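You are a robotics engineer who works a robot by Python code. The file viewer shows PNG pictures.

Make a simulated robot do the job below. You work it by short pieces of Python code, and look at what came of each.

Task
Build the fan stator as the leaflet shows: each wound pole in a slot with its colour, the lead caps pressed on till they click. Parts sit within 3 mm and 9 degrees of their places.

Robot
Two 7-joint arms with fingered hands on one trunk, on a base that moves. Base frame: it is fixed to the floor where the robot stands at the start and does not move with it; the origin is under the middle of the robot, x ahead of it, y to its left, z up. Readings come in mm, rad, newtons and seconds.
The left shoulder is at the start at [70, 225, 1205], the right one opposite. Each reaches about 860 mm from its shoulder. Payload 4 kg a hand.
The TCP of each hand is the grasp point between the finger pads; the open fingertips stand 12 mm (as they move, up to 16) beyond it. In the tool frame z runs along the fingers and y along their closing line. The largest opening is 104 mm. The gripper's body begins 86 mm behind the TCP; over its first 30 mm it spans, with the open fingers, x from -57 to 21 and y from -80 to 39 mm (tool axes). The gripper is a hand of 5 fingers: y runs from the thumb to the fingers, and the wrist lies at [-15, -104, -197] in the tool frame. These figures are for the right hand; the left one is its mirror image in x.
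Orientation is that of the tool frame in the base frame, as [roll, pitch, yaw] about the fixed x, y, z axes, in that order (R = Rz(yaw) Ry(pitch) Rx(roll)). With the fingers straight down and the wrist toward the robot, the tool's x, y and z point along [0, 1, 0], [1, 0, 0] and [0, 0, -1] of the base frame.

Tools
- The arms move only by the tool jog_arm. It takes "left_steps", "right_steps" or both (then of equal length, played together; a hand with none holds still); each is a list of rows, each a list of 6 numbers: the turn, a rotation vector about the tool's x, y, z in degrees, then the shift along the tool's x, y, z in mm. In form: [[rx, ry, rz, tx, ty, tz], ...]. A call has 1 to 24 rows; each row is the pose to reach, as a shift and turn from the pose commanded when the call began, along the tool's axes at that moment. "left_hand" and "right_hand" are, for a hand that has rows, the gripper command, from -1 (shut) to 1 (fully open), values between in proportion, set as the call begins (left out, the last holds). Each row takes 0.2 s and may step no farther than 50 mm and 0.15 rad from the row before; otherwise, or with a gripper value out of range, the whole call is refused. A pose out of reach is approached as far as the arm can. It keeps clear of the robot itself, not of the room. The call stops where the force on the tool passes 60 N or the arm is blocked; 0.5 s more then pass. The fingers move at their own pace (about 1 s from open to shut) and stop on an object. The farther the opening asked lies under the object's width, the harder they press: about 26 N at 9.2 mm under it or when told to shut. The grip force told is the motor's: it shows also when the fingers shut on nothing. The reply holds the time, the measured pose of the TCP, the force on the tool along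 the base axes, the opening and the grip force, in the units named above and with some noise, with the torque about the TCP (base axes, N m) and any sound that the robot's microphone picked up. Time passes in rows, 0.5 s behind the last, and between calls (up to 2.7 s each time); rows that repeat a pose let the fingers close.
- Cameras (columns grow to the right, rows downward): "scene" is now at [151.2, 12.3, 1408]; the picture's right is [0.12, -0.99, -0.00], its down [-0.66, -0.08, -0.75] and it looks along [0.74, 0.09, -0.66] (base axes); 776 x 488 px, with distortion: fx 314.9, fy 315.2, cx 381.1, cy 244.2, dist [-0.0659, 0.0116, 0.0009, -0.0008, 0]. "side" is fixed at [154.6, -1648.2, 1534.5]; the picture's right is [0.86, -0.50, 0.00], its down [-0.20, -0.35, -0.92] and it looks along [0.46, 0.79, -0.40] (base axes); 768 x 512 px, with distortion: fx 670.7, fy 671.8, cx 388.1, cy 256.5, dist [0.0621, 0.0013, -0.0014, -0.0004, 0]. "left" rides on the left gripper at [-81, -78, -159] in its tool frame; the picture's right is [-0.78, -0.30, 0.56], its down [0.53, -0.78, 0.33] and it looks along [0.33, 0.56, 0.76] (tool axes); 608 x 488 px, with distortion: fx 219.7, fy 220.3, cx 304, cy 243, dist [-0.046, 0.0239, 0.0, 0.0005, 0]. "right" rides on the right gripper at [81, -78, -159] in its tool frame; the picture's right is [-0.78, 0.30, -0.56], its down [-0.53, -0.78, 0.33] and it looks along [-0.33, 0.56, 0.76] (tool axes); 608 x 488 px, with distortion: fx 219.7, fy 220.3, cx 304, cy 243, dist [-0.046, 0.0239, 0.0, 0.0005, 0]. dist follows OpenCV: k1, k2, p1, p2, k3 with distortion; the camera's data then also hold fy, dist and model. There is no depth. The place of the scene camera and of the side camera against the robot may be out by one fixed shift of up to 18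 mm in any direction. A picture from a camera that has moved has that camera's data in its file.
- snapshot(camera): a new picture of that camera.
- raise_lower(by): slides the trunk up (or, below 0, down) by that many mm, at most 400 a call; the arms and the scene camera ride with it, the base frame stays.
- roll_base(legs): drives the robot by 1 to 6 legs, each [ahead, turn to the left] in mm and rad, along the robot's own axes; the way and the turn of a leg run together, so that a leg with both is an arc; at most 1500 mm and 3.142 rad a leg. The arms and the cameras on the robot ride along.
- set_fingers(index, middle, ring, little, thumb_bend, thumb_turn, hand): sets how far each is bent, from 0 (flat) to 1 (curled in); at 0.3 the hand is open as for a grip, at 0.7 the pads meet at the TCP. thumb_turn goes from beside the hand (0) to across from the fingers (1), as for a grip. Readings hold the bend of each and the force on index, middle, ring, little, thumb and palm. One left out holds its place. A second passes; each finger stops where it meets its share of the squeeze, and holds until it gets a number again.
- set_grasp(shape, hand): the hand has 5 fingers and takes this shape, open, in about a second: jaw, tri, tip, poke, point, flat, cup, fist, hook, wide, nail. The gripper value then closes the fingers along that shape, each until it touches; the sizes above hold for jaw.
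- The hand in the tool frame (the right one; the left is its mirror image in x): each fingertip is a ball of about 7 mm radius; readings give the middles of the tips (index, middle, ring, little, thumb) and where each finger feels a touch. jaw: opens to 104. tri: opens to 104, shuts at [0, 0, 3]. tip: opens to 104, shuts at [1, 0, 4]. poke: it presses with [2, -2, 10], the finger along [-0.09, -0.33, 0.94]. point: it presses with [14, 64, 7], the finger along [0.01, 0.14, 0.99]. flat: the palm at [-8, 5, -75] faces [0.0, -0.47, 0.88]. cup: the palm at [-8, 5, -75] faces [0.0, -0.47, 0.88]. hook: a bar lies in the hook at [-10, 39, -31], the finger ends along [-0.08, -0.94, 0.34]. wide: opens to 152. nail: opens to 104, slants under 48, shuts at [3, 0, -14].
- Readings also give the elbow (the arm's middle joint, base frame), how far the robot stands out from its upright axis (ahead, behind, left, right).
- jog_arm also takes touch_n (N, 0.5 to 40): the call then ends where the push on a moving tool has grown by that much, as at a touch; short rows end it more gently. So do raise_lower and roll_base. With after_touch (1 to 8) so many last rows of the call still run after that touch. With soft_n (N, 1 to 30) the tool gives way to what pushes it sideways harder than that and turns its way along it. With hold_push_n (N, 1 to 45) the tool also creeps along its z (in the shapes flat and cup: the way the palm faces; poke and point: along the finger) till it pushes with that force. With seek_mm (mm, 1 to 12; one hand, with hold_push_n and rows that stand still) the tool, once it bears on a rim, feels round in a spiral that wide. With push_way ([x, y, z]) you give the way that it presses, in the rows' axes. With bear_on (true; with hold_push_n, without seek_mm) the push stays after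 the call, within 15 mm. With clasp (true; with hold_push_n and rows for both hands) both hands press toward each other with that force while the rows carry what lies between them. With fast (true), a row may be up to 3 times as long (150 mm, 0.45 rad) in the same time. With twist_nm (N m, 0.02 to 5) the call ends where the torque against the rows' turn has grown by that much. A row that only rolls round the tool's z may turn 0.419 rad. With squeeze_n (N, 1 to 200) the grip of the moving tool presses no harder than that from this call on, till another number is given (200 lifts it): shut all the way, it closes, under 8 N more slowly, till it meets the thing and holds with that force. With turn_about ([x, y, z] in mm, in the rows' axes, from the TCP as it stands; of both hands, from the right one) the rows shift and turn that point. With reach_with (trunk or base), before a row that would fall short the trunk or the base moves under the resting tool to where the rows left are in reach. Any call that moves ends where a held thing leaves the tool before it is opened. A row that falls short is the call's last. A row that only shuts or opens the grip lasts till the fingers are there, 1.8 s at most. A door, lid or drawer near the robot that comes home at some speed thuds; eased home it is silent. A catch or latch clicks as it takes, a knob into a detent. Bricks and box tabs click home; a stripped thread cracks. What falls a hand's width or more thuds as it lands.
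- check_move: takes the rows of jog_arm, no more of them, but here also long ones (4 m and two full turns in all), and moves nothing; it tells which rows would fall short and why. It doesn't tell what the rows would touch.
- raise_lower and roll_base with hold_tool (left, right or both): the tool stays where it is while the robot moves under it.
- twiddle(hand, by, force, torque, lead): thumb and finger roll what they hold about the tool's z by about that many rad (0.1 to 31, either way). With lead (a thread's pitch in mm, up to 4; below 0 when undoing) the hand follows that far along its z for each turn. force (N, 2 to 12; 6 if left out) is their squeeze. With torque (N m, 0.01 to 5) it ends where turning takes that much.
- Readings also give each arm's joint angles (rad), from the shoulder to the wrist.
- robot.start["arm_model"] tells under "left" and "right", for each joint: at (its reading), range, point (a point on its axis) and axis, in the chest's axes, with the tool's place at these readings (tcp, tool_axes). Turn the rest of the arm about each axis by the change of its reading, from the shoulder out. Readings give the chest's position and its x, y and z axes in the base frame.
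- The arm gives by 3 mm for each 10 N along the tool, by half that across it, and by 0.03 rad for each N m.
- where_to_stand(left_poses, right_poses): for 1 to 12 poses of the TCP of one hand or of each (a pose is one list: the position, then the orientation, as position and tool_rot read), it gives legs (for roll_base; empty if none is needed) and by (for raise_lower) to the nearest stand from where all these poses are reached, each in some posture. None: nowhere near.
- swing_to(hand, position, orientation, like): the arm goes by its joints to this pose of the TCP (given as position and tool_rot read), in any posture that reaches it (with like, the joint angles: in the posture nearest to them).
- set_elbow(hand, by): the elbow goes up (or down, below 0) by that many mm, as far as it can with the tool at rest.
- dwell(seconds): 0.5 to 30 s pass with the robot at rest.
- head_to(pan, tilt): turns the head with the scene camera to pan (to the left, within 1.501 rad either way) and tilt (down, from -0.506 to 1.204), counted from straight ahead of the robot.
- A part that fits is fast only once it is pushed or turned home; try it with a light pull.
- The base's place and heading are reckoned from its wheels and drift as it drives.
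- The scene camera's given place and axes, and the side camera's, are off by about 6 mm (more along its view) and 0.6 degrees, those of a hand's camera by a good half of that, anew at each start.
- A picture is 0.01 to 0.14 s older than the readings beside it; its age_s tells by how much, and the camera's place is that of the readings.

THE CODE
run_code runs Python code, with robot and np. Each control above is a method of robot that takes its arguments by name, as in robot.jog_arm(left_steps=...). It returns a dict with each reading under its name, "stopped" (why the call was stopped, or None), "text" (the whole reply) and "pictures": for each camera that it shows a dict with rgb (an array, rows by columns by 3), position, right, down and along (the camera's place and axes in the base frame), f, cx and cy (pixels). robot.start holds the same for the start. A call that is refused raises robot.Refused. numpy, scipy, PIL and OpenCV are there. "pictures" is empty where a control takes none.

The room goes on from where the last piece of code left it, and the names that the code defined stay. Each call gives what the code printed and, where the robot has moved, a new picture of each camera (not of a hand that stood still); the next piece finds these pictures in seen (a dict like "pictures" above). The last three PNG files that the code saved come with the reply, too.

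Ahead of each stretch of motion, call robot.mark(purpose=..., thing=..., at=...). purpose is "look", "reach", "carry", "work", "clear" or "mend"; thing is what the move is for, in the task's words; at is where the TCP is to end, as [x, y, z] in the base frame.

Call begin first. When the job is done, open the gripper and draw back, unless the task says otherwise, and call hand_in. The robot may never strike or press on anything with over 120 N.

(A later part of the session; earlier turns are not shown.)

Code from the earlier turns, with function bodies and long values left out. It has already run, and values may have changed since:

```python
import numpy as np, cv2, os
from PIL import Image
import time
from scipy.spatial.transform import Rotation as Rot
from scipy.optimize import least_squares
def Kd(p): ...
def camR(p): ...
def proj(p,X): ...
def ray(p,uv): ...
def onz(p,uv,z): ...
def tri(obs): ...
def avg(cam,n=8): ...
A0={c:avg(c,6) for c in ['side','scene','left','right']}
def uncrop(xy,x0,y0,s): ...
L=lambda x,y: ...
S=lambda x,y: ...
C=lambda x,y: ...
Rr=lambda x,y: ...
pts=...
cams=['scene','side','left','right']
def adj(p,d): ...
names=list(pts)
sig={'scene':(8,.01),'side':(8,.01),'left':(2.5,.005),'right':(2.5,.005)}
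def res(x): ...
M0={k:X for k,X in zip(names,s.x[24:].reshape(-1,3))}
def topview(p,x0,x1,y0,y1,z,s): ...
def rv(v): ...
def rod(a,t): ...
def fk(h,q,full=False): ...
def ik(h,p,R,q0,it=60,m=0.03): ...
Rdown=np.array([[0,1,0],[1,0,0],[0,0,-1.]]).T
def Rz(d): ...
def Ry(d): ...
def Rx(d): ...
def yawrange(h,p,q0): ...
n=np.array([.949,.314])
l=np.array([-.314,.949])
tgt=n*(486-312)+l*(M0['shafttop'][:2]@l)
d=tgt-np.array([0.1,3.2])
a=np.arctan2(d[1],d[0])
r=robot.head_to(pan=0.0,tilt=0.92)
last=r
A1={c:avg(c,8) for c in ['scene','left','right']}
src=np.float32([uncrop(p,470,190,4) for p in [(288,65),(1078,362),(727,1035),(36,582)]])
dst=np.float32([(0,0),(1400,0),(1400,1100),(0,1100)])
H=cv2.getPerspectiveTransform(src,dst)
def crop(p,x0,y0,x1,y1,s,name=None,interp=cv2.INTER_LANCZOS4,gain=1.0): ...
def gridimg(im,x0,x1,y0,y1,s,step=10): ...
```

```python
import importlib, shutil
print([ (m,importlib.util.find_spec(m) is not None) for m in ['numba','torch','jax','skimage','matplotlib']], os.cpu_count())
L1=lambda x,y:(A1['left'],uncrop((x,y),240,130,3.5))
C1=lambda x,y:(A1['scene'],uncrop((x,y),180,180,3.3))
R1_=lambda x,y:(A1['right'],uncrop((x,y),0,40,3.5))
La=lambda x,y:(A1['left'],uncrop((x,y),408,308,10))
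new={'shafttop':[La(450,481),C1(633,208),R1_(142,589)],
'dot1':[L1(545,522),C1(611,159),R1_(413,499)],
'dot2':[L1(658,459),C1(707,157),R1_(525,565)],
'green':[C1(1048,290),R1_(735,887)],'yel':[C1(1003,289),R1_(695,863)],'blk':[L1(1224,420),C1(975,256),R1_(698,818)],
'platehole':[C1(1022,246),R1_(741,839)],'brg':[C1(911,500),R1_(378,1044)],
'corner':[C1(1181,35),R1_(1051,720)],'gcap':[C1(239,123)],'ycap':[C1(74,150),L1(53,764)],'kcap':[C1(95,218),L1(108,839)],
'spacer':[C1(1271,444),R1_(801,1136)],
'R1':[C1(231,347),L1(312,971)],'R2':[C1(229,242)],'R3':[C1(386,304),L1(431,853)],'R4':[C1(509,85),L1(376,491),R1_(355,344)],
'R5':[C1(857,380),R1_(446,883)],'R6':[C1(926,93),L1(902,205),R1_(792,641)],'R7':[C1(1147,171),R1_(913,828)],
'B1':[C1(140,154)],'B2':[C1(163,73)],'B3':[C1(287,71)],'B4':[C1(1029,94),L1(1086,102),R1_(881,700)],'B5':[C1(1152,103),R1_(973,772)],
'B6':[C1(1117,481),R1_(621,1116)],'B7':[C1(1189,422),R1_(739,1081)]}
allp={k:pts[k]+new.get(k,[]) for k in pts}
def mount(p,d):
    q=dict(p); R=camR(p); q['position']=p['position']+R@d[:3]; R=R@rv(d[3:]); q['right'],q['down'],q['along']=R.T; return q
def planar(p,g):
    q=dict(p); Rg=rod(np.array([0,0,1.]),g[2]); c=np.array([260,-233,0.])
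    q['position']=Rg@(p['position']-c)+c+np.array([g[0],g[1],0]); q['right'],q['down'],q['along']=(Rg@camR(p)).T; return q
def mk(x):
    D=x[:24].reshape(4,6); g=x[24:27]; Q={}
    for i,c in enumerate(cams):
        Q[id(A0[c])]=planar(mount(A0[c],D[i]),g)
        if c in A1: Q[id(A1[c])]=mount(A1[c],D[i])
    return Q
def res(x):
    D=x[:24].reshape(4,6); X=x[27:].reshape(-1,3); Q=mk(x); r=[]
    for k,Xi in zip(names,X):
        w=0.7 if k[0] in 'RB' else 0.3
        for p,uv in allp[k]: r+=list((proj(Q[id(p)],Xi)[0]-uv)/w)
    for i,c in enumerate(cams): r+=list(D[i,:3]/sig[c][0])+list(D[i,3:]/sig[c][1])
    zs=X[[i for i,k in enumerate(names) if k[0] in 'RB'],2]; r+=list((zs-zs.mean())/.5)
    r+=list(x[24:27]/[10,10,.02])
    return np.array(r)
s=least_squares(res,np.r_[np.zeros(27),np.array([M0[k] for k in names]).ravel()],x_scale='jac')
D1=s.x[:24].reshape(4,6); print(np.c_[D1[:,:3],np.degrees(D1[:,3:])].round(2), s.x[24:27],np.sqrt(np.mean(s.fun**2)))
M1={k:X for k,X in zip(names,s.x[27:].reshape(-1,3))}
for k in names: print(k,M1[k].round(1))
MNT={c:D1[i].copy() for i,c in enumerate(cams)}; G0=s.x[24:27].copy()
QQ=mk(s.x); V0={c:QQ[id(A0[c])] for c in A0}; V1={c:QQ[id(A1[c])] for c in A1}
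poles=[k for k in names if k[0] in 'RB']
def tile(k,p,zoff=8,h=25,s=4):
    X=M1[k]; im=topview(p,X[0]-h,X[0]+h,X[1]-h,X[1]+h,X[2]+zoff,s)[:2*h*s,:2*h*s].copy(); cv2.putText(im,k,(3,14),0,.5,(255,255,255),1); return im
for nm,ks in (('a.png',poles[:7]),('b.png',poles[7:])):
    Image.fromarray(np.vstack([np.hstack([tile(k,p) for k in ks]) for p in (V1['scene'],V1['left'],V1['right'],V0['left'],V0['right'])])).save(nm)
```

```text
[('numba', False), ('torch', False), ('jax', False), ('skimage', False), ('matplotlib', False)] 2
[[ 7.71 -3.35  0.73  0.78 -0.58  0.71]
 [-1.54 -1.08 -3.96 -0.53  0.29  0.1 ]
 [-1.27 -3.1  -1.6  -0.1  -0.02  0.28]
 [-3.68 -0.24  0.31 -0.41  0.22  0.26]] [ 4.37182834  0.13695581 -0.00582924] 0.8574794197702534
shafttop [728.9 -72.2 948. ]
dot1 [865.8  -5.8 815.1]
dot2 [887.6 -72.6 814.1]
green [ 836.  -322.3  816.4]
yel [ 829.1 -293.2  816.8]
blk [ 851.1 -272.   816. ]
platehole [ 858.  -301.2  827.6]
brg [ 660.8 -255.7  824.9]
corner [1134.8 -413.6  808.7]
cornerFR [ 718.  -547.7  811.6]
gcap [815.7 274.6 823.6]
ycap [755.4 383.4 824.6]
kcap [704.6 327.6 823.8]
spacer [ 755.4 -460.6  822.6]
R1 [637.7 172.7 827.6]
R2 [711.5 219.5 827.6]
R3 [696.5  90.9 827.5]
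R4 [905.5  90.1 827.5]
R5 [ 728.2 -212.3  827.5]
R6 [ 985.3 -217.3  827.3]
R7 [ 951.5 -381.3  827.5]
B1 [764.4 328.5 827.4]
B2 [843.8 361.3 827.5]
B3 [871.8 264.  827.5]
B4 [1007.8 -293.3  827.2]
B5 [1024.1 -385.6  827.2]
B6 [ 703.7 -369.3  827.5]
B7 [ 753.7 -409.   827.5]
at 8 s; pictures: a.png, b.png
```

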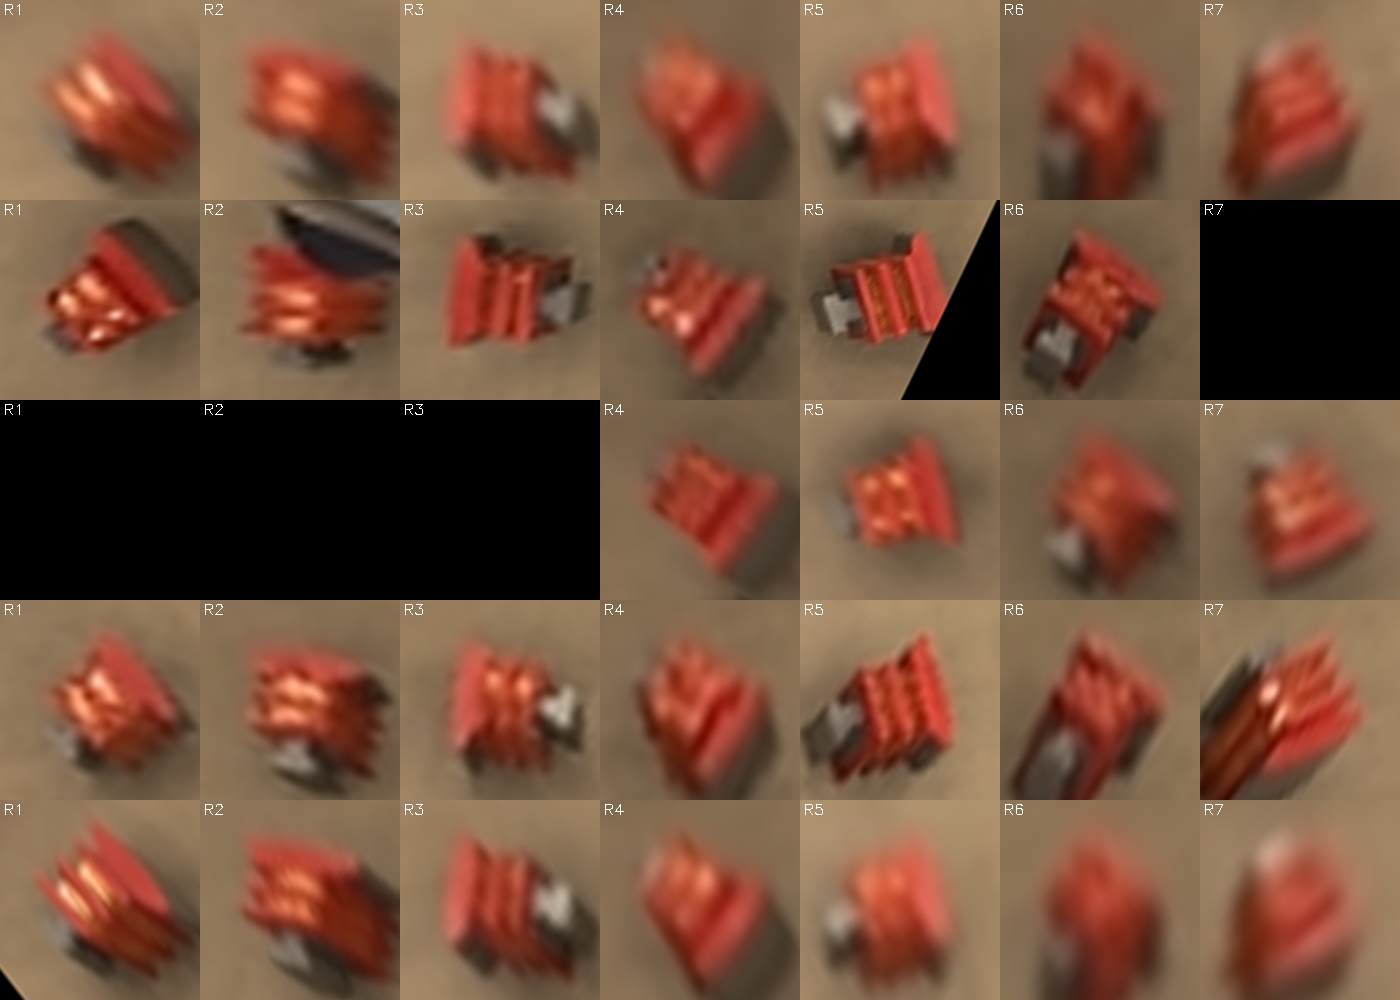

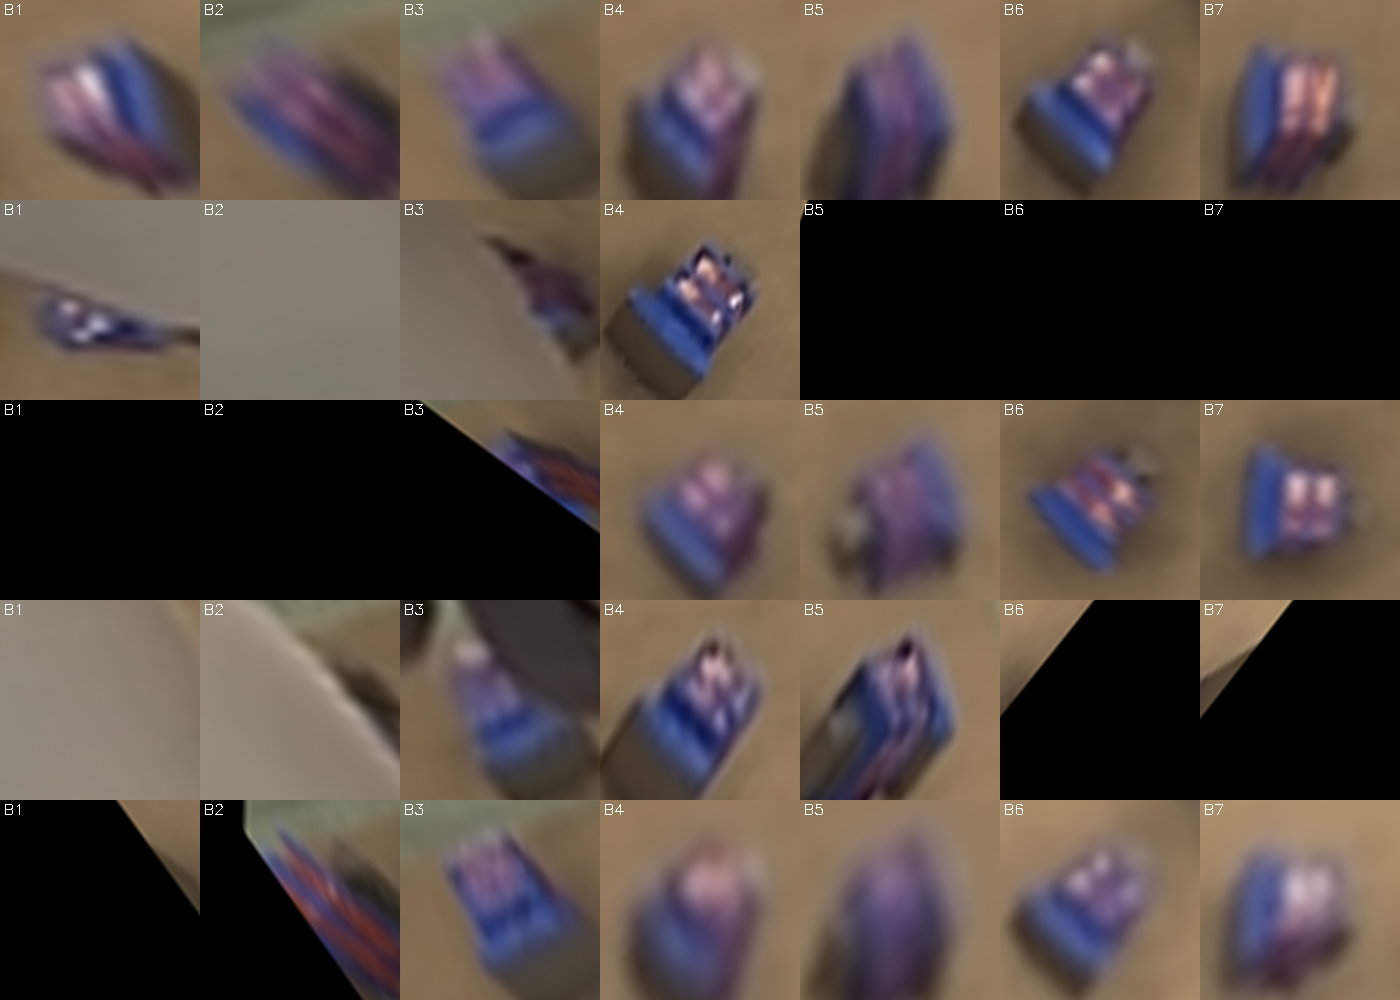

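```python
print(shutil.which('gcc'),shutil.which('cc'))
CH_p=np.array([261.5,-233.0,1205.0]); HEAD=17.1; CH_R=Rz(HEAD)
def tochest(p,R): return CH_R.T@(np.array(p,float)-CH_p), CH_R.T@R
def Rtool(yaw): return Rz(yaw)@Rdown      # yaw in the world frame; HEAD = neutral
qnat=np.array([0.8,0.33,-0.87,2.0,0.33,-1.8,0.98])
def reach(h,p,yaw,q0=qnat):
    pc,Rc=tochest(p,Rtool(HEAD)); q,ok=ik(h,pc,Rc,q0,300)
    for y in np.linspace(HEAD,yaw,int(abs(yaw-HEAD)/10)+2):
        pc,Rc=tochest(p,Rtool(y)); q,ok=ik(h,pc,Rc,q,100)
    return q,ok
wrap=lambda a:(a+180)%360-180
psi0=dict(R1=-50,R2=-8,R3=82,R4=-125,R5=-75,R6=-35,R7=-160,B1=-65,B2=-40,B3=-160,B4=135,B5=-70,B6=138,B7=85)
for k in poles:
    pc=CH_R.T@(M1[k]-CH_p); h='left' if pc[1]>0 else 'right'; o=[]
    for t in 'AB':
        y=psi0[k]+(90 if (h=='right')==(t=='A') else -90); y=HEAD+wrap(y-HEAD)
        q,ok=reach(h,M1[k]+[0,0,10],y); o.append((t,round(y-HEAD),ok,q.round(1).tolist()))
    print(k,h,pc.round(),o)
# sill front edge
crop(A1['scene'],110,90,740,200,2.2,'a.png')
q1,ok=reach('right',[728,-212,960],15); print(q1,ok)
q0=np.array(last['right_joint angles'])
for t in np.linspace(0,1,9):
    p,R,ps,_=fk('right',q0+(q1-q0)*t,True); print(p.round(),ps[3].round(),ps[5].round())
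```

```text
None None
R1 left [ 479.  277. -377.] [('A', -157, True, [1.0, 0.7, -1.1, 1.2, 1.6, -1.9, -2.2]), ('B', 23, True, [0.3, 0.8, -0.6, 2.1, 0.3, -1.5, 1.2])]
R2 left [ 563.  300. -377.] [('A', -115, True, [1.0, 0.6, -0.9, 0.8, 1.6, -1.7, -1.9]), ('B', 65, True, [0.6, 0.5, -0.6, 1.6, 0.1, -1.9, 1.5])]
R3 left [ 511.  182. -377.] [('A', -25, True, [0.6, 0.8, -0.8, 2.0, 0.7, -1.1, 0.5]), ('B', 155, False, [1.2, -0.4, 1.3, 0.5, -1.6, -2.0, 2.6])]
R4 left [ 711.  119. -378.] [('A', 128, False, [1.1, -0.2, -0.3, 0.4, -0.2, -2.0, 2.5]), ('B', -52, True, [1.1, 0.2, -0.8, 0.7, 1.2, -1.0, -0.7])]
R5 right [ 452. -117. -378.] [('A', -2, True, [0.5, 0.6, -0.9, 2.2, 0.2, -1.6, 1.1]), ('B', 178, True, [1.1, 0.4, -1.4, 1.3, 1.7, -1.9, -2.2])]
R6 right [ 696. -198. -378.] [('A', 38, True, [0.9, 0.5, -0.8, 1.0, 1.1, -1.0, -0.4]), ('B', -142, False, [1.2, -0.1, -0.3, 0.4, -0.1, -2.0, 2.6])]
R7 right [ 616. -345. -378.] [('A', -87, True, [0.8, 0.4, -0.6, 1.2, -0.0, -1.9, 1.7]), ('B', 93, True, [1.1, 0.5, -0.8, 0.5, 1.6, -1.6, -1.8])]
B1 left [ 646.  389. -378.] [('A', -172, False, [1.3, 0.3, -1.1, 0.1, 1.1, -1.9, -3.0]), ('B', 8, True, [0.7, 0.8, -0.6, 1.3, 0.7, -1.0, 0.5])]
B2 left [ 731.  397. -378.] [('A', -147, False, [1.4, 0.3, -0.8, 0.1, 0.9, -1.9, -2.9]), ('B', 33, True, [1.0, 0.5, -0.7, 0.8, 0.4, -1.1, 0.8])]
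B3 left [ 729.  296. -377.] [('A', 93, False, [1.2, 0.1, -0.7, 0.4, 0.1, -1.6, 1.8]), ('B', -87, False, [1.3, 0.3, -0.8, 0.1, 1.5, -1.5, -1.9])]
B4 right [ 696. -277. -378.] [('A', -152, False, [1.3, -0.0, -0.5, 0.1, 0.1, -1.8, 2.7]), ('B', 28, True, [0.9, 0.6, -0.7, 1.0, 1.1, -1.0, -0.3])]
B5 right [ 684. -370. -378.] [('A', 3, True, [0.8, 0.7, -0.7, 1.1, 0.8, -1.0, 0.1]), ('B', -177, False, [1.2, 0.3, -0.5, 0.4, 0.4, -2.0, 2.9])]
B6 right [ 383. -260. -378.] [('A', -149, False, [1.0, 0.8, -1.3, 1.4, 1.4, -2.0, 3.0]), ('B', 31, True, [0.2, 1.4, -0.7, 2.3, 0.7, -0.7, 0.5])]
B7 right [ 419. -313. -377.] [('A', 158, True, [0.8, 0.9, -0.9, 1.5, 1.6, -1.9, -2.2]), ('B', -22, True, [0.1, 1.1, -0.5, 2.3, 0.3, -1.4, 1.3])]
[ 0.6826123   0.51265621 -0.79417312  2.30396171  0.39201058 -1.93861581
  1.02403391] True
[ 478. -275.    2.] [ 267. -490.  -14.] [ 373. -290.  200.]
[ 465. -123.   11.] [ 280. -478.  -36.] [ 388. -266.  165.]
[420. -26.  81.] [ 289. -465.  -60.] [ 396. -243.  129.]
[413. -11. 171.] [ 295. -452.  -85.] [ 399. -221.   94.]
[472. -50. 210.] [ 297. -438. -112.] [ 397. -200.   61.]
[555. -94. 154.] [ 295. -423. -140.] [ 390. -180.   29.]
[ 597. -113.   19.] [ 289. -407. -167.] [ 379. -161.    0.]
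[ 558. -113. -133.] [ 280. -391. -194.] [ 364. -144.  -26.]
[ 452. -117. -245.] [ 266. -374. -220.] [ 347. -128.  -48.]
at 8 s; pictures: a.png
```

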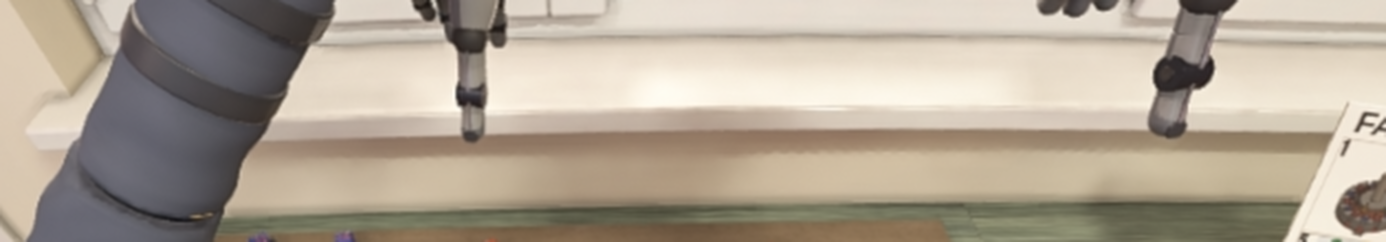

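```python
def pose(h,r=None):
    r=r or last
    return np.array(r[h+'_position'],float), Rot.from_euler('xyz',r[h+'_tool_rot']).as_matrix()
CMD={h:pose(h) for h in ('left','right')}
def brief(r,hs=('left','right')):
    for h in hs:
        p,R=pose(h,r); yaw=np.degrees(np.arctan2(R[1,1],R[0,1]))
        print(h,p,'yaw %.1f'%yaw,'z-axis',R[:,2].round(3),'F',r[h+'_contact_force'],'T',r[h+'_ft_torque'],'w',r[h+'_width'],'g',r[h+'_grip_force'])
    if r['stopped']: print('STOPPED:',r['stopped'])
    for ln in r['text'].split('\n'):
        if not ln.startswith(('left_','right_','time','trunk','robot x','stands','chest','head pan')): print('  >',ln)
def smoothpath(wps,vmax=38,wmax=0.13,blend=25,ease=True):
    # wps: [(p,R),...] incl. start -> list of poses, one per row, corners rounded
    P=[];Rs=[]
    for (p0,R0),(p1,R1) in zip(wps[:-1],wps[1:]):
        w=Rot.from_matrix(R0.T@R1).as_rotvec(); n=max(2,int(max(np.linalg.norm(p1-p0),np.linalg.norm(w)*vmax/wmax)))
        for t in np.arange(n)/n: P.append(p0+(p1-p0)*t); Rs.append(R0@rv(w*t))
    P.append(wps[-1][0]); Rs.append(wps[-1][1]); P=np.array(P); N=len(P)
    Q=Rot.from_matrix(np.array(Rs)).as_quat()
    for i in range(1,N):
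        if Q[i]@Q[i-1]<0: Q[i]*=-1
    P2=P.copy();Q2=Q.copy()
    for i in range(N):
        b=min(blend,i,N-1-i); P2[i]=P[i-b:i+b+1].mean(0); Q2[i]=Q[i-b:i+b+1].mean(0)
    R2=Rot.from_quat(Q2)
    ds=np.maximum(np.linalg.norm(np.diff(P2,axis=0),axis=1)/vmax,(R2[:-1].inv()*R2[1:]).magnitude()/wmax); S=np.r_[0,np.cumsum(ds)]
    if ease and S[-1]>1.2:
        n=int(np.ceil(S[-1]+1.0)); st_=np.ones(n); st_[0]=.6; st_[-1]=.4
    else: n=max(1,int(np.ceil(S[-1]))); st_=np.ones(n)
    u=np.cumsum(st_)/st_.sum()*S[-1]; out=[]
    for v in u:
        f=np.interp(v,S,np.arange(N)); i=min(int(f),N-2); t=f-i
        out.append((P2[i]*(1-t)+P2[i+1]*t,Rot.from_quat(Q2[i]*(1-t)+Q2[i+1]*t).as_matrix()))
    out[-1]=wps[-1]
    return out
def rows_of(h,poses):
    p0,R0=CMD[h]
    return [[*map(float,np.degrees(Rot.from_matrix(R0.T@R).as_rotvec())),*map(float,R0.T@(p-p0))] for p,R in poses]
LOG=[]
def play(plan,grip=None,**kw):
    # plan: {hand:[poses]}
    global last
    n=max(len(v) for v in plan.values()); plan={h:list(v)+[v[-1]]*(n-len(v)) for h,v in plan.items()}
    for i in range(0,n,24):
        a=dict(kw)
        for h,v in plan.items():
            a[h+'_steps']=rows_of(h,v[i:i+24])
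            if grip and h in grip and i==0: a[h+'_hand']=float(grip[h])
        last=robot.jog_arm(**a); LOG.append({k:v for k,v in last.items() if k!='pictures'})
        for h,v in plan.items():
            CMD[h]=v[i:i+24][-1]
            if last['stopped'] or 'hold_push_n' in kw or 'soft_n' in kw: CMD[h]=pose(h)
        if last['stopped']: break
    return last
def path(h,wps,**kw): return smoothpath([CMD[h]]+[(np.array(p,float),R) for p,R in wps],**kw)
def check(h,poses):
    idx=np.unique(np.linspace(0,len(poses)-1,min(24,len(poses))).round().astype(int))
    return robot.check_move(**{h+'_steps':rows_of(h,[poses[i] for i in idx])})
gv=lambda w: w/52-1
X=M1['R3']; hov=np.array([X[0],X[1],885.])
robot.mark(purpose='reach',thing='red wound pole',at=[float(X[0]),float(X[1]),835.0])
last=robot.set_grasp(shape='tip',hand='left'); print(last['left_fingertips'],last['left_bend'],last['left_width'])
pl=path('left',[(hov+[0,0,80],Rtool(-8)),(hov,Rtool(-8))]); print(check('left',pl)['text'])
play({'left':pl},{'left':gv(44)}); brief(last,['left']); print(last['left_fingertips'],last['left_bend'])
```

```text
[[-1.6, 58.4, 1.7], [8.8, -3.0, -46.4], [24.6, -7.2, -53.7], [36.5, -9.1, -57.3], [0.0, -59.0, 1.4]] [0.31, 0.92, 0.94, 0.93, 0.3, 0.97] 98.6
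every row is in reach
left fingertips at the last pose, as now bent (base frame): [[754.0, 82.0, 883.0], [695.0, 101.0, 931.0], [693.0, 117.0, 939.0], [693.0, 129.0, 942.0], [638.0, 100.0, 883.0]]
left [696.8  91.  884.4] yaw -8.0 z-axis [-0.006  0.001 -1.   ] F [1.0, 1.2, 0.8] T [-0.02, -0.03, 0.03] w 43.9 g 0.1
  > left joints allow a turn about the tool's z of: [3.491, -1.222]
[[-0.4, 29.5, 4.4], [9.4, -3.3, -46.7], [24.8, -7.3, -54.9], [36.0, -7.9, -61.8], [0.8, -29.7, 2.4]] [0.53, 0.93, 0.95, 0.96, 0.53, 1.0]
at 12 s; pictures: scene, left, side
```

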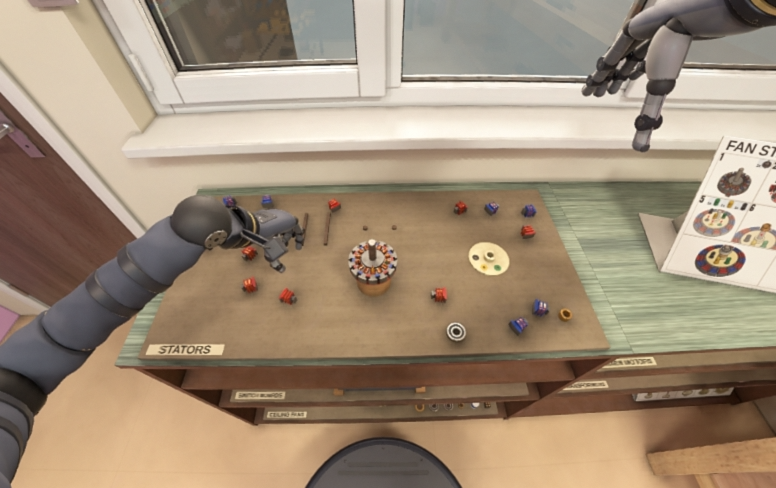

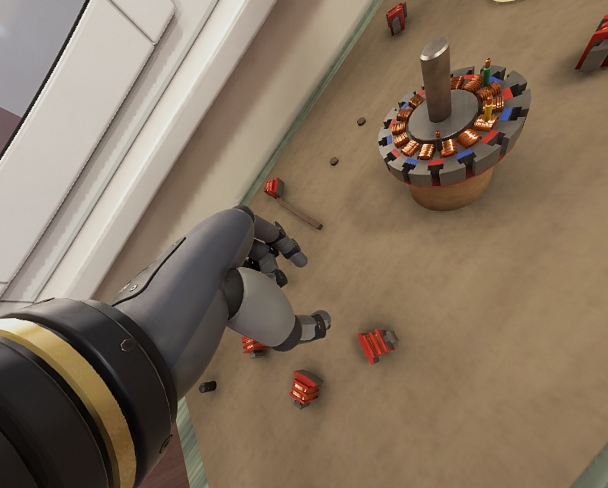

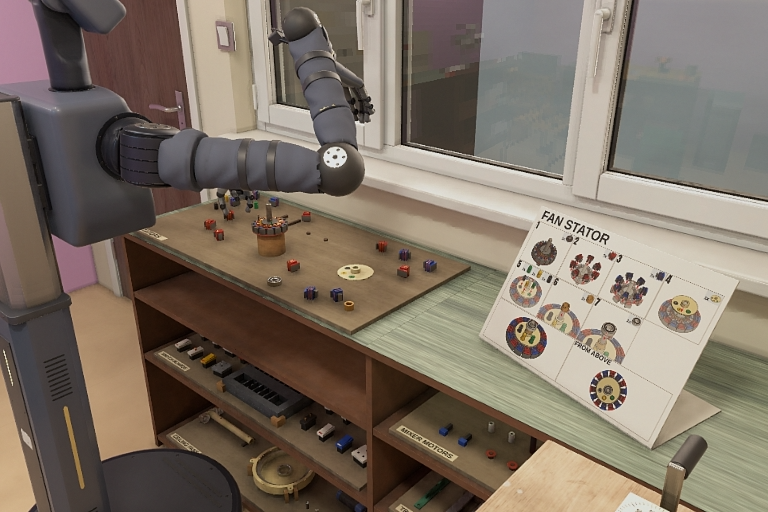

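```python
print(last['text'])
A2={c:avg(c,6) for c in ['scene','left']}
crop(A2['left'],280,310,410,420,9,'a.png',gain=1.3)
crop(A2['left'],370,30,540,220,6,'b.png',gain=1.2)
crop(A2['left'],200,190,350,360,6,'c.png',gain=1.3)
print(onz(mount(A2['left'],MNT['left']),(377,345),827.5))
```

```text
time: 11.3
left_position: [696.8, 91.0, 884.4]
left_tool_rot: [-3.136, 0.0, 1.431]
left_contact_force: [1.0, 1.2, 0.8]
left_ft_torque: [-0.02, -0.03, 0.03]
left_width: 43.9
left_grip_force: 0.1
left_shape: tip
left_bend: [0.53, 0.93, 0.95, 0.96, 0.53, 1.0]
left_finger forces: [0.0, 0.0, 0.0, 0.0, 0.1, 0.0]
left_fingertips: [[-0.4, 29.5, 4.4], [9.4, -3.3, -46.7], [24.8, -7.3, -54.9], [36.0, -7.9, -61.8], [0.8, -29.7, 2.4]]
left_joint angles: [0.585, 0.813, -0.737, 2.019, 0.75, -1.237, 0.428]
left_elbow: [331.0, 266.9, 1014.4]
right_position: [799.4, -355.1, 1206.6]
right_tool_rot: [-3.141, 0.0, 1.87]
right_contact_force: [0.1, 0.0, -0.8]
right_ft_torque: [0.02, -0.04, 0.0]
right_width: 103.7
right_grip_force: 0.0
right_shape: jaw
right_bend: [0.3, 0.3, 0.3, 0.3, 0.3, 0.97]
right_finger forces: [0.0, 0.0, 0.0, 0.0, 0.1, 0.1]
right_fingertips: [[6.0, 58.5, 3.1], [-11.3, 58.9, 4.2], [-27.8, 59.9, -0.4], [-42.3, 57.2, -18.5], [-0.2, -59.7, 1.8]]
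right_joint angles: [1.424, 0.965, -0.653, 2.04, -1.866, 1.943, -2.323]
right_elbow: [658.4, -620.8, 1191.4]
left joints allow a turn about the tool's z of: [3.491, -1.222]
trunk travel left (down, up): [-700.0, 240.0]
robot x, y, heading: [262.5, -235.0, 0.295]
stands out: [563.0, 270.0, 535.0, 570.0]
chest position: [261.4, -232.4, 1204.2]
chest axes: [[0.9558, 0.2939, -0.0001], [-0.2939, 0.9558, 0.0001], [0.0001, 0.0, 1.0]]
head pan, tilt: [0.0, 0.92]
[[634.83319736  81.57622975 827.5       ]]
at 12 s; pictures: a.png, b.png, c.png
```

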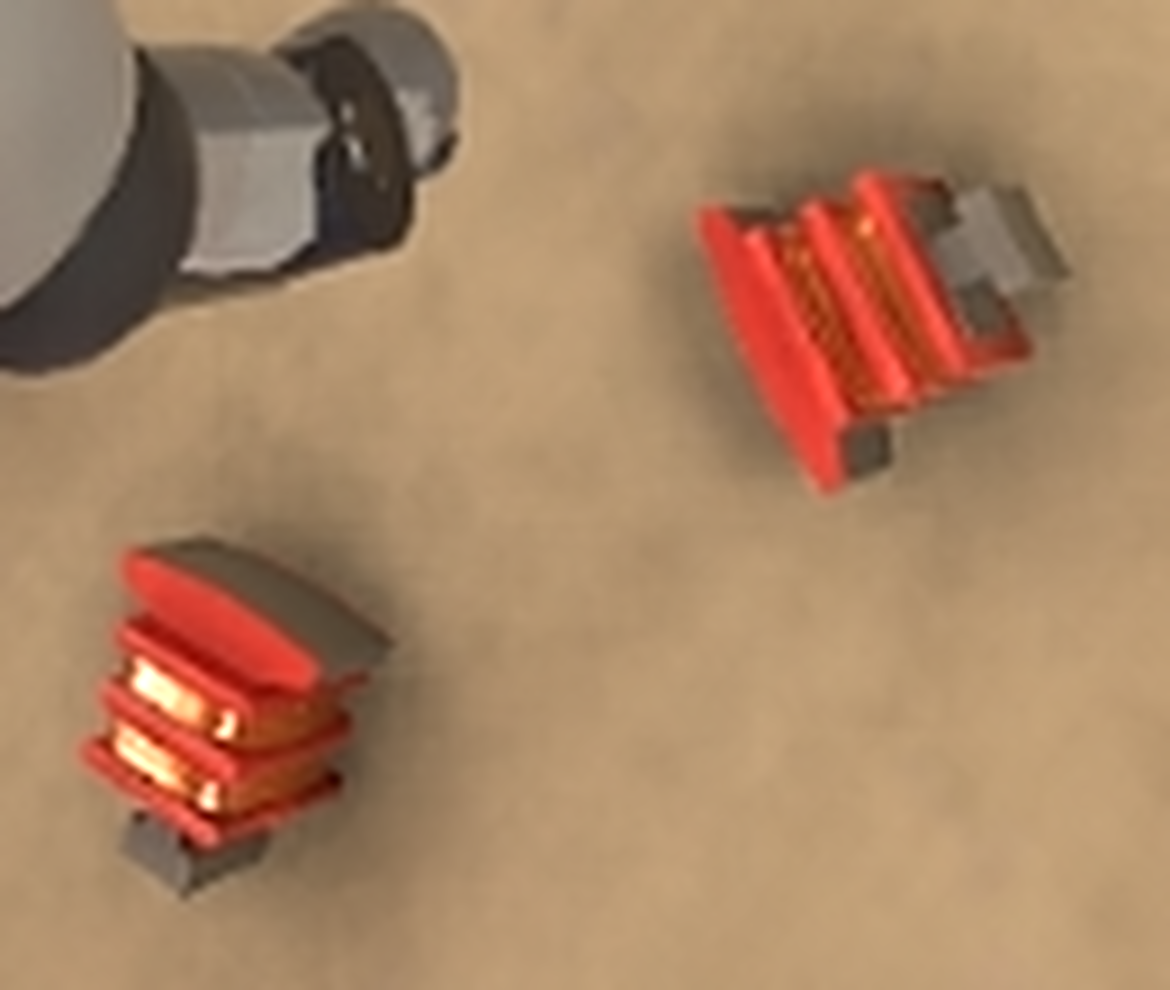

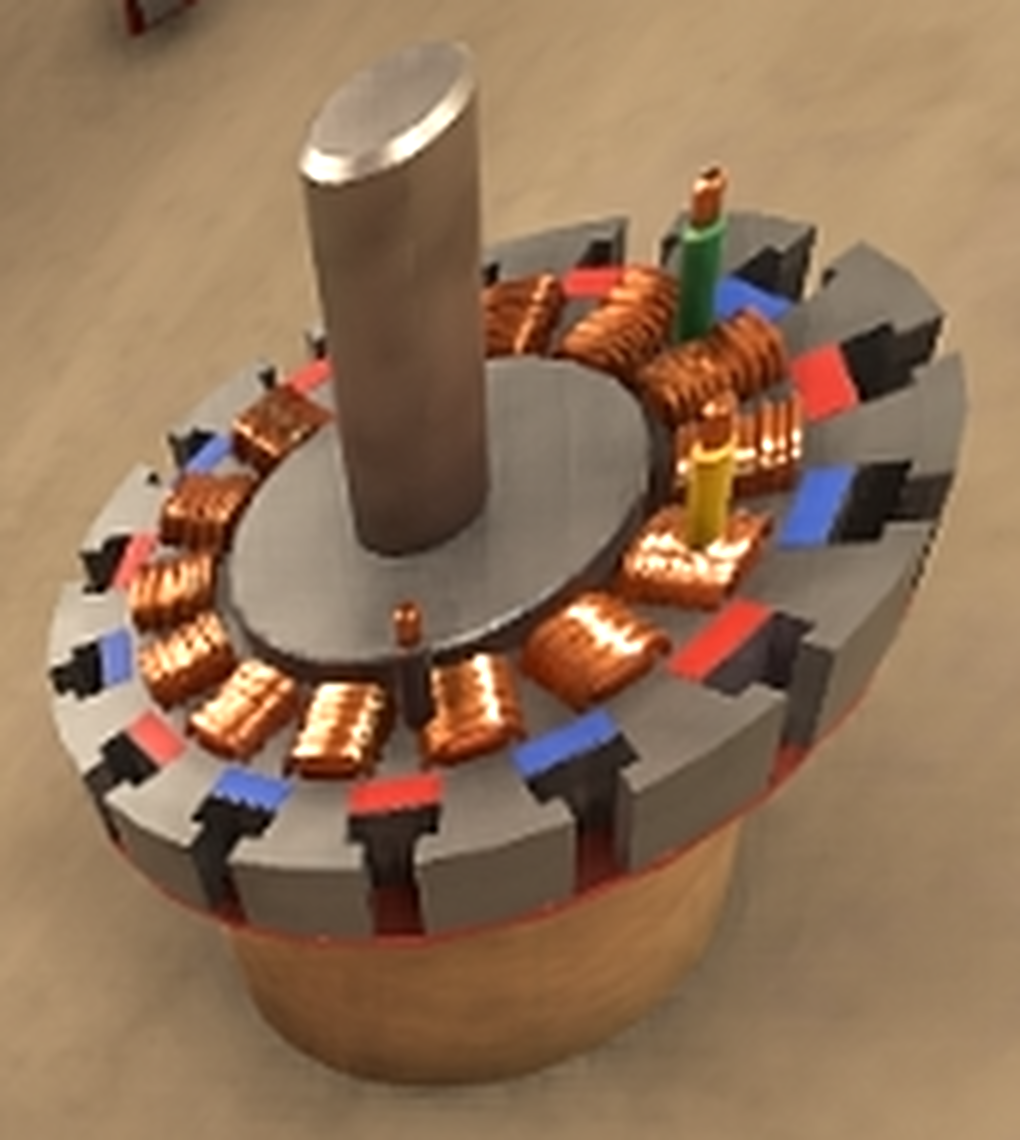

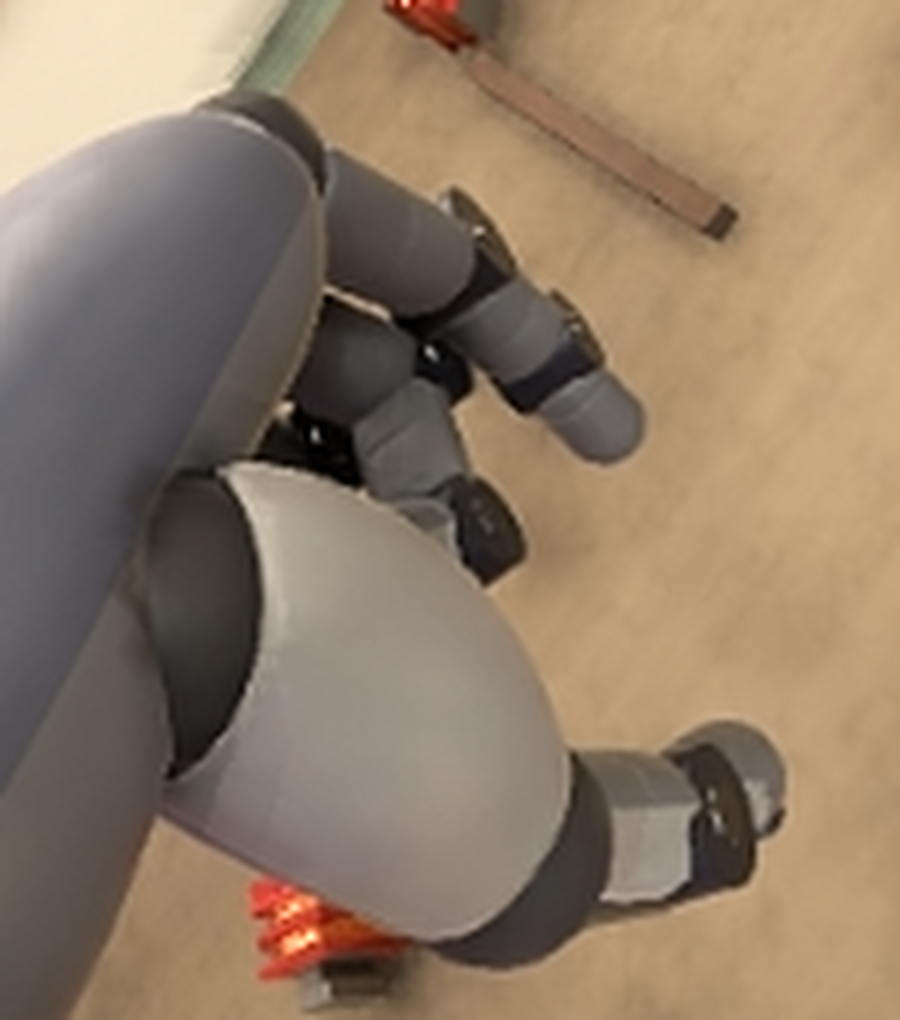

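```python
lib=r'''
import numpy as np, cv2, scipy.sparse as sp, scipy.sparse.linalg as spl
def prism(poly,z0,z1,lab,sides=None,bottom=False,toplab=None):
    poly=np.array(poly,float); n=len(poly)
    if np.sum(poly[:,0]*np.roll(poly[:,1],-1)-poly[:,1]*np.roll(poly[:,0],-1))<0: raise ValueError('cw')
    F=[(np.c_[poly,np.full(n,z1)],np.array([0,0,1.]),toplab or lab+'_t')]
    if bottom: F.append((np.c_[poly,np.full(n,z0)],np.array([0,0,-1.]),lab+'_b'))
    for i in range(n):
        s=(lab+'_%d'%i) if sides is None else (sides if isinstance(sides,str) else sides[i])
        if s is None: continue
        a,b=poly[i],poly[(i+1)%n]; d=b-a; L=np.hypot(*d)
        if L<1e-6: continue
        F.append((np.array([[*a,z0],[*b,z0],[*b,z1],[*a,z1]]),np.array([d[1],-d[0],0])/L,s))
    return F
def circ(r,n=24,c=(0,0)):
    t=np.arange(n)*2*np.pi/n; r=r*(1+ (np.pi/n)**2/3); return np.c_[c[0]+r*np.cos(t),c[1]+r*np.sin(t)]
def rect(x0,x1,w): return [(x0,-w/2),(x1,-w/2),(x1,w/2),(x0,w/2)]
def xf(F,R,t,pre=''): return [(v@R.T+t,R@n,l if l=='X' else pre+l) for v,n,l in F]
class View:
    def __init__(s,p,roi,ss=4,blur=.55,mask=None,cell=7):
        s.p=p; x0,y0,x1,y1=[int(round(v)) for v in roi]; H,W=p['rgb'].shape[:2]
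        x0=max(x0,0);y0=max(y0,0);x1=min(x1,W);y1=min(y1,H); s.roi=(x0,y0,x1,y1); s.w=x1-x0; s.h=y1-y0; s.ss=ss; s.blur=blur
        s.K=np.array([[p['f'],0,p['cx']],[0,p['fy'],p['cy']],[0,0,1.]]); s.d=np.array(p['dist'],float)
        U,V=np.meshgrid(np.arange(x0,x1,dtype=float),np.arange(y0,y1,dtype=float))
        n=cv2.undistortPointsIter(np.c_[U.ravel(),V.ravel()].reshape(-1,1,2),s.K,s.d,None,None,(3,30,1e-9)).reshape(s.h,s.w,2).astype(np.float32)
        n=cv2.resize(n,(s.w*ss,s.h*ss),interpolation=cv2.INTER_LINEAR); s.nx=np.ascontiguousarray(n[...,0]); s.ny=np.ascontiguousarray(n[...,1])
        s.img=p['rgb'][y0:y1,x0:x1].astype(np.float32); s.mask=np.ones((s.h,s.w),np.float32) if mask is None else mask[y0:y1,x0:x1].astype(np.float32)
        yy,xx=np.mgrid[:s.h*ss,:s.w*ss]; s.pix=(yy//ss)*s.w+xx//ss
        ncx=s.w//cell+1; s.bg=((yy//(ss*cell))*ncx+xx//(ss*cell)+1).astype(np.int32); s.nbg=int(s.bg.max())+1; s.ids={'X':0}; s.nl=s.nbg
        k=np.exp(-.5*(np.arange(-2,3)/blur)**2); k/=k.sum(); s.k=k.astype(np.float32)
        def B(n):
            M=sp.diags([np.full(n-abs(o),k[o+2]) for o in range(-2,3)],range(-2,3)).tocsr(); return sp.diags(1/np.asarray(M.sum(1)).ravel())@M
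        s.B=sp.kron(B(s.h),B(s.w)).tocsr()
    def render(s,F,Rc,pc):
        lab=s.bg.copy(); zb=np.zeros(lab.shape,np.float32); Hh,Ww=lab.shape
        vis=[f for f in F if (f[0][0]-pc)@f[1]<0]
        if not vis: return lab
        X=(np.vstack([f[0] for f in vis])-pc)@Rc
        x=X[:,0]/X[:,2]; y=X[:,1]/X[:,2]; r2=x*x+y*y; k1,k2,p1,p2,k3=s.d; g=1+k1*r2+k2*r2*r2
        u=s.K[0,0]*(x*g+2*p1*x*y+p2*(r2+2*x*x))+s.K[0,2]; v=s.K[1,1]*(y*g+p1*(r2+2*y*y)+2*p2*x*y)+s.K[1,2]
        uv=np.c_[(u-s.roi[0]+.5)*s.ss-.5,(v-s.roi[1]+.5)*s.ss-.5]; i=0
        for vv,n,l in vis:
            q=uv[i:i+len(vv)]; X0=X[i]; i+=len(vv)
            a0,b0=np.ceil(q.min(0)); a1,b1=np.floor(q.max(0))+1
            a0=int(max(a0,0));b0=int(max(b0,0));a1=int(min(a1,Ww));b1=int(min(b1,Hh))
            if a1<=a0 or b1<=b0: continue
            ys=np.arange(b0,b1)[:,None]; qa=q; qb=np.roll(q,-1,0)
            cr=(qa[:,1]<=ys)!=(qb[:,1]<=ys); yi,ei=np.nonzero(cr)
            xc=qa[ei,0]+(yi+b0-qa[ei,1])*(qb[ei,0]-qa[ei,0])/(qb[ei,1]-qa[ei,1])
            xi=np.clip(np.ceil(xc).astype(int)-a0,0,a1-a0); Wd=a1-a0+1
            m=(np.cumsum(np.bincount(yi*Wd+xi,minlength=(b1-b0)*Wd).reshape(-1,Wd),1)[:,:-1]&1).astype(bool)
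            nc=(n@Rc); nc=(nc/(nc@X0)).astype(np.float32)
            iz=nc[0]*s.nx[b0:b1,a0:a1]+nc[1]*s.ny[b0:b1,a0:a1]+nc[2]
            z=zb[b0:b1,a0:a1]; m&=iz>z; z[m]=iz[m]
            if l not in s.ids: s.ids[l]=s.nl; s.nl+=1
            lab[b0:b1,a0:a1][m]=s.ids[l]
        return lab
    def cover(s,lab):
        C=sp.csr_matrix((np.full(lab.size,1/s.ss**2,np.float32),(s.pix.ravel(),lab.ravel())),shape=(s.w*s.h,s.nl)); return (s.B@C).tocsr()
    def shade(s,lab,col):
        if len(col)<s.nl: col=np.vstack([col,np.tile(col[1:].mean(0),(s.nl-len(col),1))])
        im=cv2.resize(col.astype(np.float32)[lab],(s.w,s.h),interpolation=cv2.INTER_AREA)
        return cv2.sepFilter2D(im,-1,s.k,s.k,borderType=cv2.BORDER_REPLICATE).reshape(-1,3)
    def solve(s,lab,prior=None,sc=14.,lam=.3):
        C=s.cover(lab); I=s.img.reshape(-1,3); w0=s.mask.ravel()*(np.asarray(C[:,0].todense()).ravel()<.08)
        cs=np.asarray(C.T@w0).ravel(); c0=((C.T@(I*w0[:,None]))+1e-3*I.mean(0))/(cs[:,None]+1e-3); L=np.full(s.nl,lam)
        if prior:
            for l,i in s.ids.items():
                pr=prior(l)
                if pr is not None: c0[i]=pr[0]; L[i]=pr[1]
        w=w0
        for _ in range(2):
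            A=(C.T@sp.diags(w)@C+sp.diags(L)).tocsc(); lu=spl.splu(A.astype(float)); col=lu.solve(np.asarray(C.T@(I*w[:,None])+L[:,None]*c0,float))
            r=I-C@col; e=(r**2).mean(1)/sc**2; wn=w; w=w0/(1+e)
        s.col=col; s.lab=lab; s.w0=w0; s.r=r
        s.cost=float((w0*np.log1p(e)).sum()/max(w0.sum(),1))
        return C,lu,col,r,wn
    def normal(s,fn,x,steps,idx,prior=None,sc=14.):
        C,lu,col,r,w=s.solve(s.render(*fn(x)),prior,sc); J=[]
        for j in idx:
            d=np.zeros(len(x)); d[j]=steps[j]
            J.append((s.shade(s.render(*fn(x+d)),col)-s.shade(s.render(*fn(x-d)),col))/(2*steps[j]))
        J=np.array(J); k=len(idx); Jw=J*w[None,:,None]
        Hm=Jw.reshape(k,-1)@J.reshape(k,-1).T; g=Jw.reshape(k,-1)@r.ravel()
        for c in range(3):
            T=np.asarray(C.T@Jw[:,:,c].T,float); Hm=Hm-T.T@lu.solve(T)
        return Hm/(sc**2*6),g/(sc**2*6)
    def show(s,z=6,gain=1.2):
        im=np.clip(cv2.resize(s.img,None,fx=z,fy=z,interpolation=cv2.INTER_LANCZOS4)*gain,0,255).astype(np.uint8)
        l=np.where((s.lab>0)&(s.lab<s.nbg),-1,s.lab); l=cv2.resize(l.astype(np.float32),im.shape[1::-1],interpolation=cv2.INTER_NEAREST)
        e=np.zeros(l.shape,bool); e[:,1:]|=l[:,1:]!=l[:,:-1]; e[1:]|=l[1:]!=l[:-1]
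        o=im.copy(); o[e]=(0.35*o[e]+0.65*np.array([0,255,255])).astype(np.uint8)
        m=cv2.resize(s.w0.reshape(s.h,s.w),im.shape[1::-1],interpolation=cv2.INTER_NEAREST)<.5; o[m]=o[m]//2
        return im,o
def fit(items,x,steps,psig=None,x0=None,it=6,sc=14.,verbose=False):
    # items: (view, fn(x)->(faces,Rc,pc), idx, prior)
    x=np.array(x,float); n=len(x); x0=x.copy() if x0 is None else np.array(x0,float); steps=np.array(steps,float)
    P=1/(np.array(psig,float) if psig is not None else steps*50)**2
    for k in range(it):
        Hm=np.diag(P); g=P*(x0-x)
        for v,fn,idx,pr in items:
            h,gg=v.normal(fn,x,steps,idx,pr,sc); Hm[np.ix_(idx,idx)]+=h; g[idx]+=gg
        d=np.linalg.solve(Hm,g)*1.3; m=np.abs(d/steps).max(); x+=d*min(1,5/max(m,1e-9))
        if verbose: print(k,[round(v.cost,3) for v,*_ in items],round(m,2))
        if m<.08: break
    for v,fn,idx,pr in items: v.solve(v.render(*fn(x)),pr,sc)
    return x,Hm
'''
open('vis.py','w').write(lib); exec(lib)
HS=dict(R=46.5,r0=39.7,r1=43.8,wh=9.5,wn=5.3,h=14.,m0=35.6,wm=9.5,tb=1.5,sh=53.,sr=7.)
PIN={'green':(-104.,28.,22.),'yel':(-164.,28.,22.),'blk':(136.,28.,22.)}
def hubfaces(S,inner=True):
    R,r0,r1,wh,wn,h=[S[k] for k in ('R','r0','r1','wh','wn','h')]; F=[]; A=360/14; R2=Rz(A)[:2,:2]
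    xo=np.sqrt(R*R-wn*wn/4); a0=np.arctan2(wn/2,xo); a1=np.radians(A)-a0
    arc=[(R*np.cos(t),R*np.sin(t)) for t in np.linspace(a0,a1,4)]
    poly=[(33,0),(r0,0),(r0,wh/2),(r1,wh/2),(r1,wn/2)]+arc+[tuple(R2@np.array(q)) for q in [(r1,-wn/2),(r1,-wh/2),(r0,-wh/2),(r0,0),(33,0)]]
    T=prism(poly,-h,0,'t',[None,'in','in','in','nk','o','o','o','nk2','in2','in2','in2',None,None])
    T+=[(np.c_[np.array(rect(S['m0'],r0,S['wm'])),np.full(4,.1)],np.array([0,0,1.]),'mk')]
    T+=prism([(30,0)]+[(R*np.cos(t),R*np.sin(t)) for t in np.radians(np.linspace(-A/2,A/2,3))],-h-S['tb'],-h,'fl',[None,'fs','fs',None])
    for k in range(14): F+=xf(T,Rz(A*k),np.zeros(3),'h%d'%k)
    F+=prism(circ(34.6,20),0,4.5,'X','X',toplab='X')
    return F
def hubextra(S):
    F=prism(circ(S['sr']+1.5,10),0,S['sh']+1.5,'X','X',toplab='X')+prism(circ(38,16),-85,-S['h']-S['tb']-2,'st','st')
    for a,r,z in PIN.values(): F+=prism(circ(3.5,6,(r*np.cos(np.radians(a)),r*np.sin(np.radians(a)))),0,z+3,'X','X',toplab='X')
    return F
def roi_of(p,pts,m=4):
    uv=proj(p,pts); return (*(uv.min(0)-m),*(uv.max(0)+m+1))
hub=np.array([728.9,-72.2,893.,5.])
def ring(c,r,z): return np.c_[circ(r,16,c[:2]),np.full(16,z)]
VL2=mount(A2['left'],MNT['left'])
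vs=[]
for p in (VL2,V1['left'],V1['right']):
    v=View(p,roi_of(p,np.vstack([ring(hub,48,hub[2]),ring(hub,48,hub[2]-17)])),ss=3)
    t=time.time(); v.solve(v.render(xf(hubfaces(HS)+hubextra(HS),Rz(hub[3]),hub[:3]),camR(p),p['position'])); print(time.time()-t,v.cost); vs.append(v)
for v,nm in zip(vs,'abc'): Image.fromarray(v.show(6 if nm=='a' else 8)[1]).save(nm+'.png')
```

```text
0.11507225036621094 0.24865009639320965
0.10215139389038086 0.22373255139386614
0.10378289222717285 0.2366136475429202
at 12 s; pictures: a.png, b.png, c.png
```

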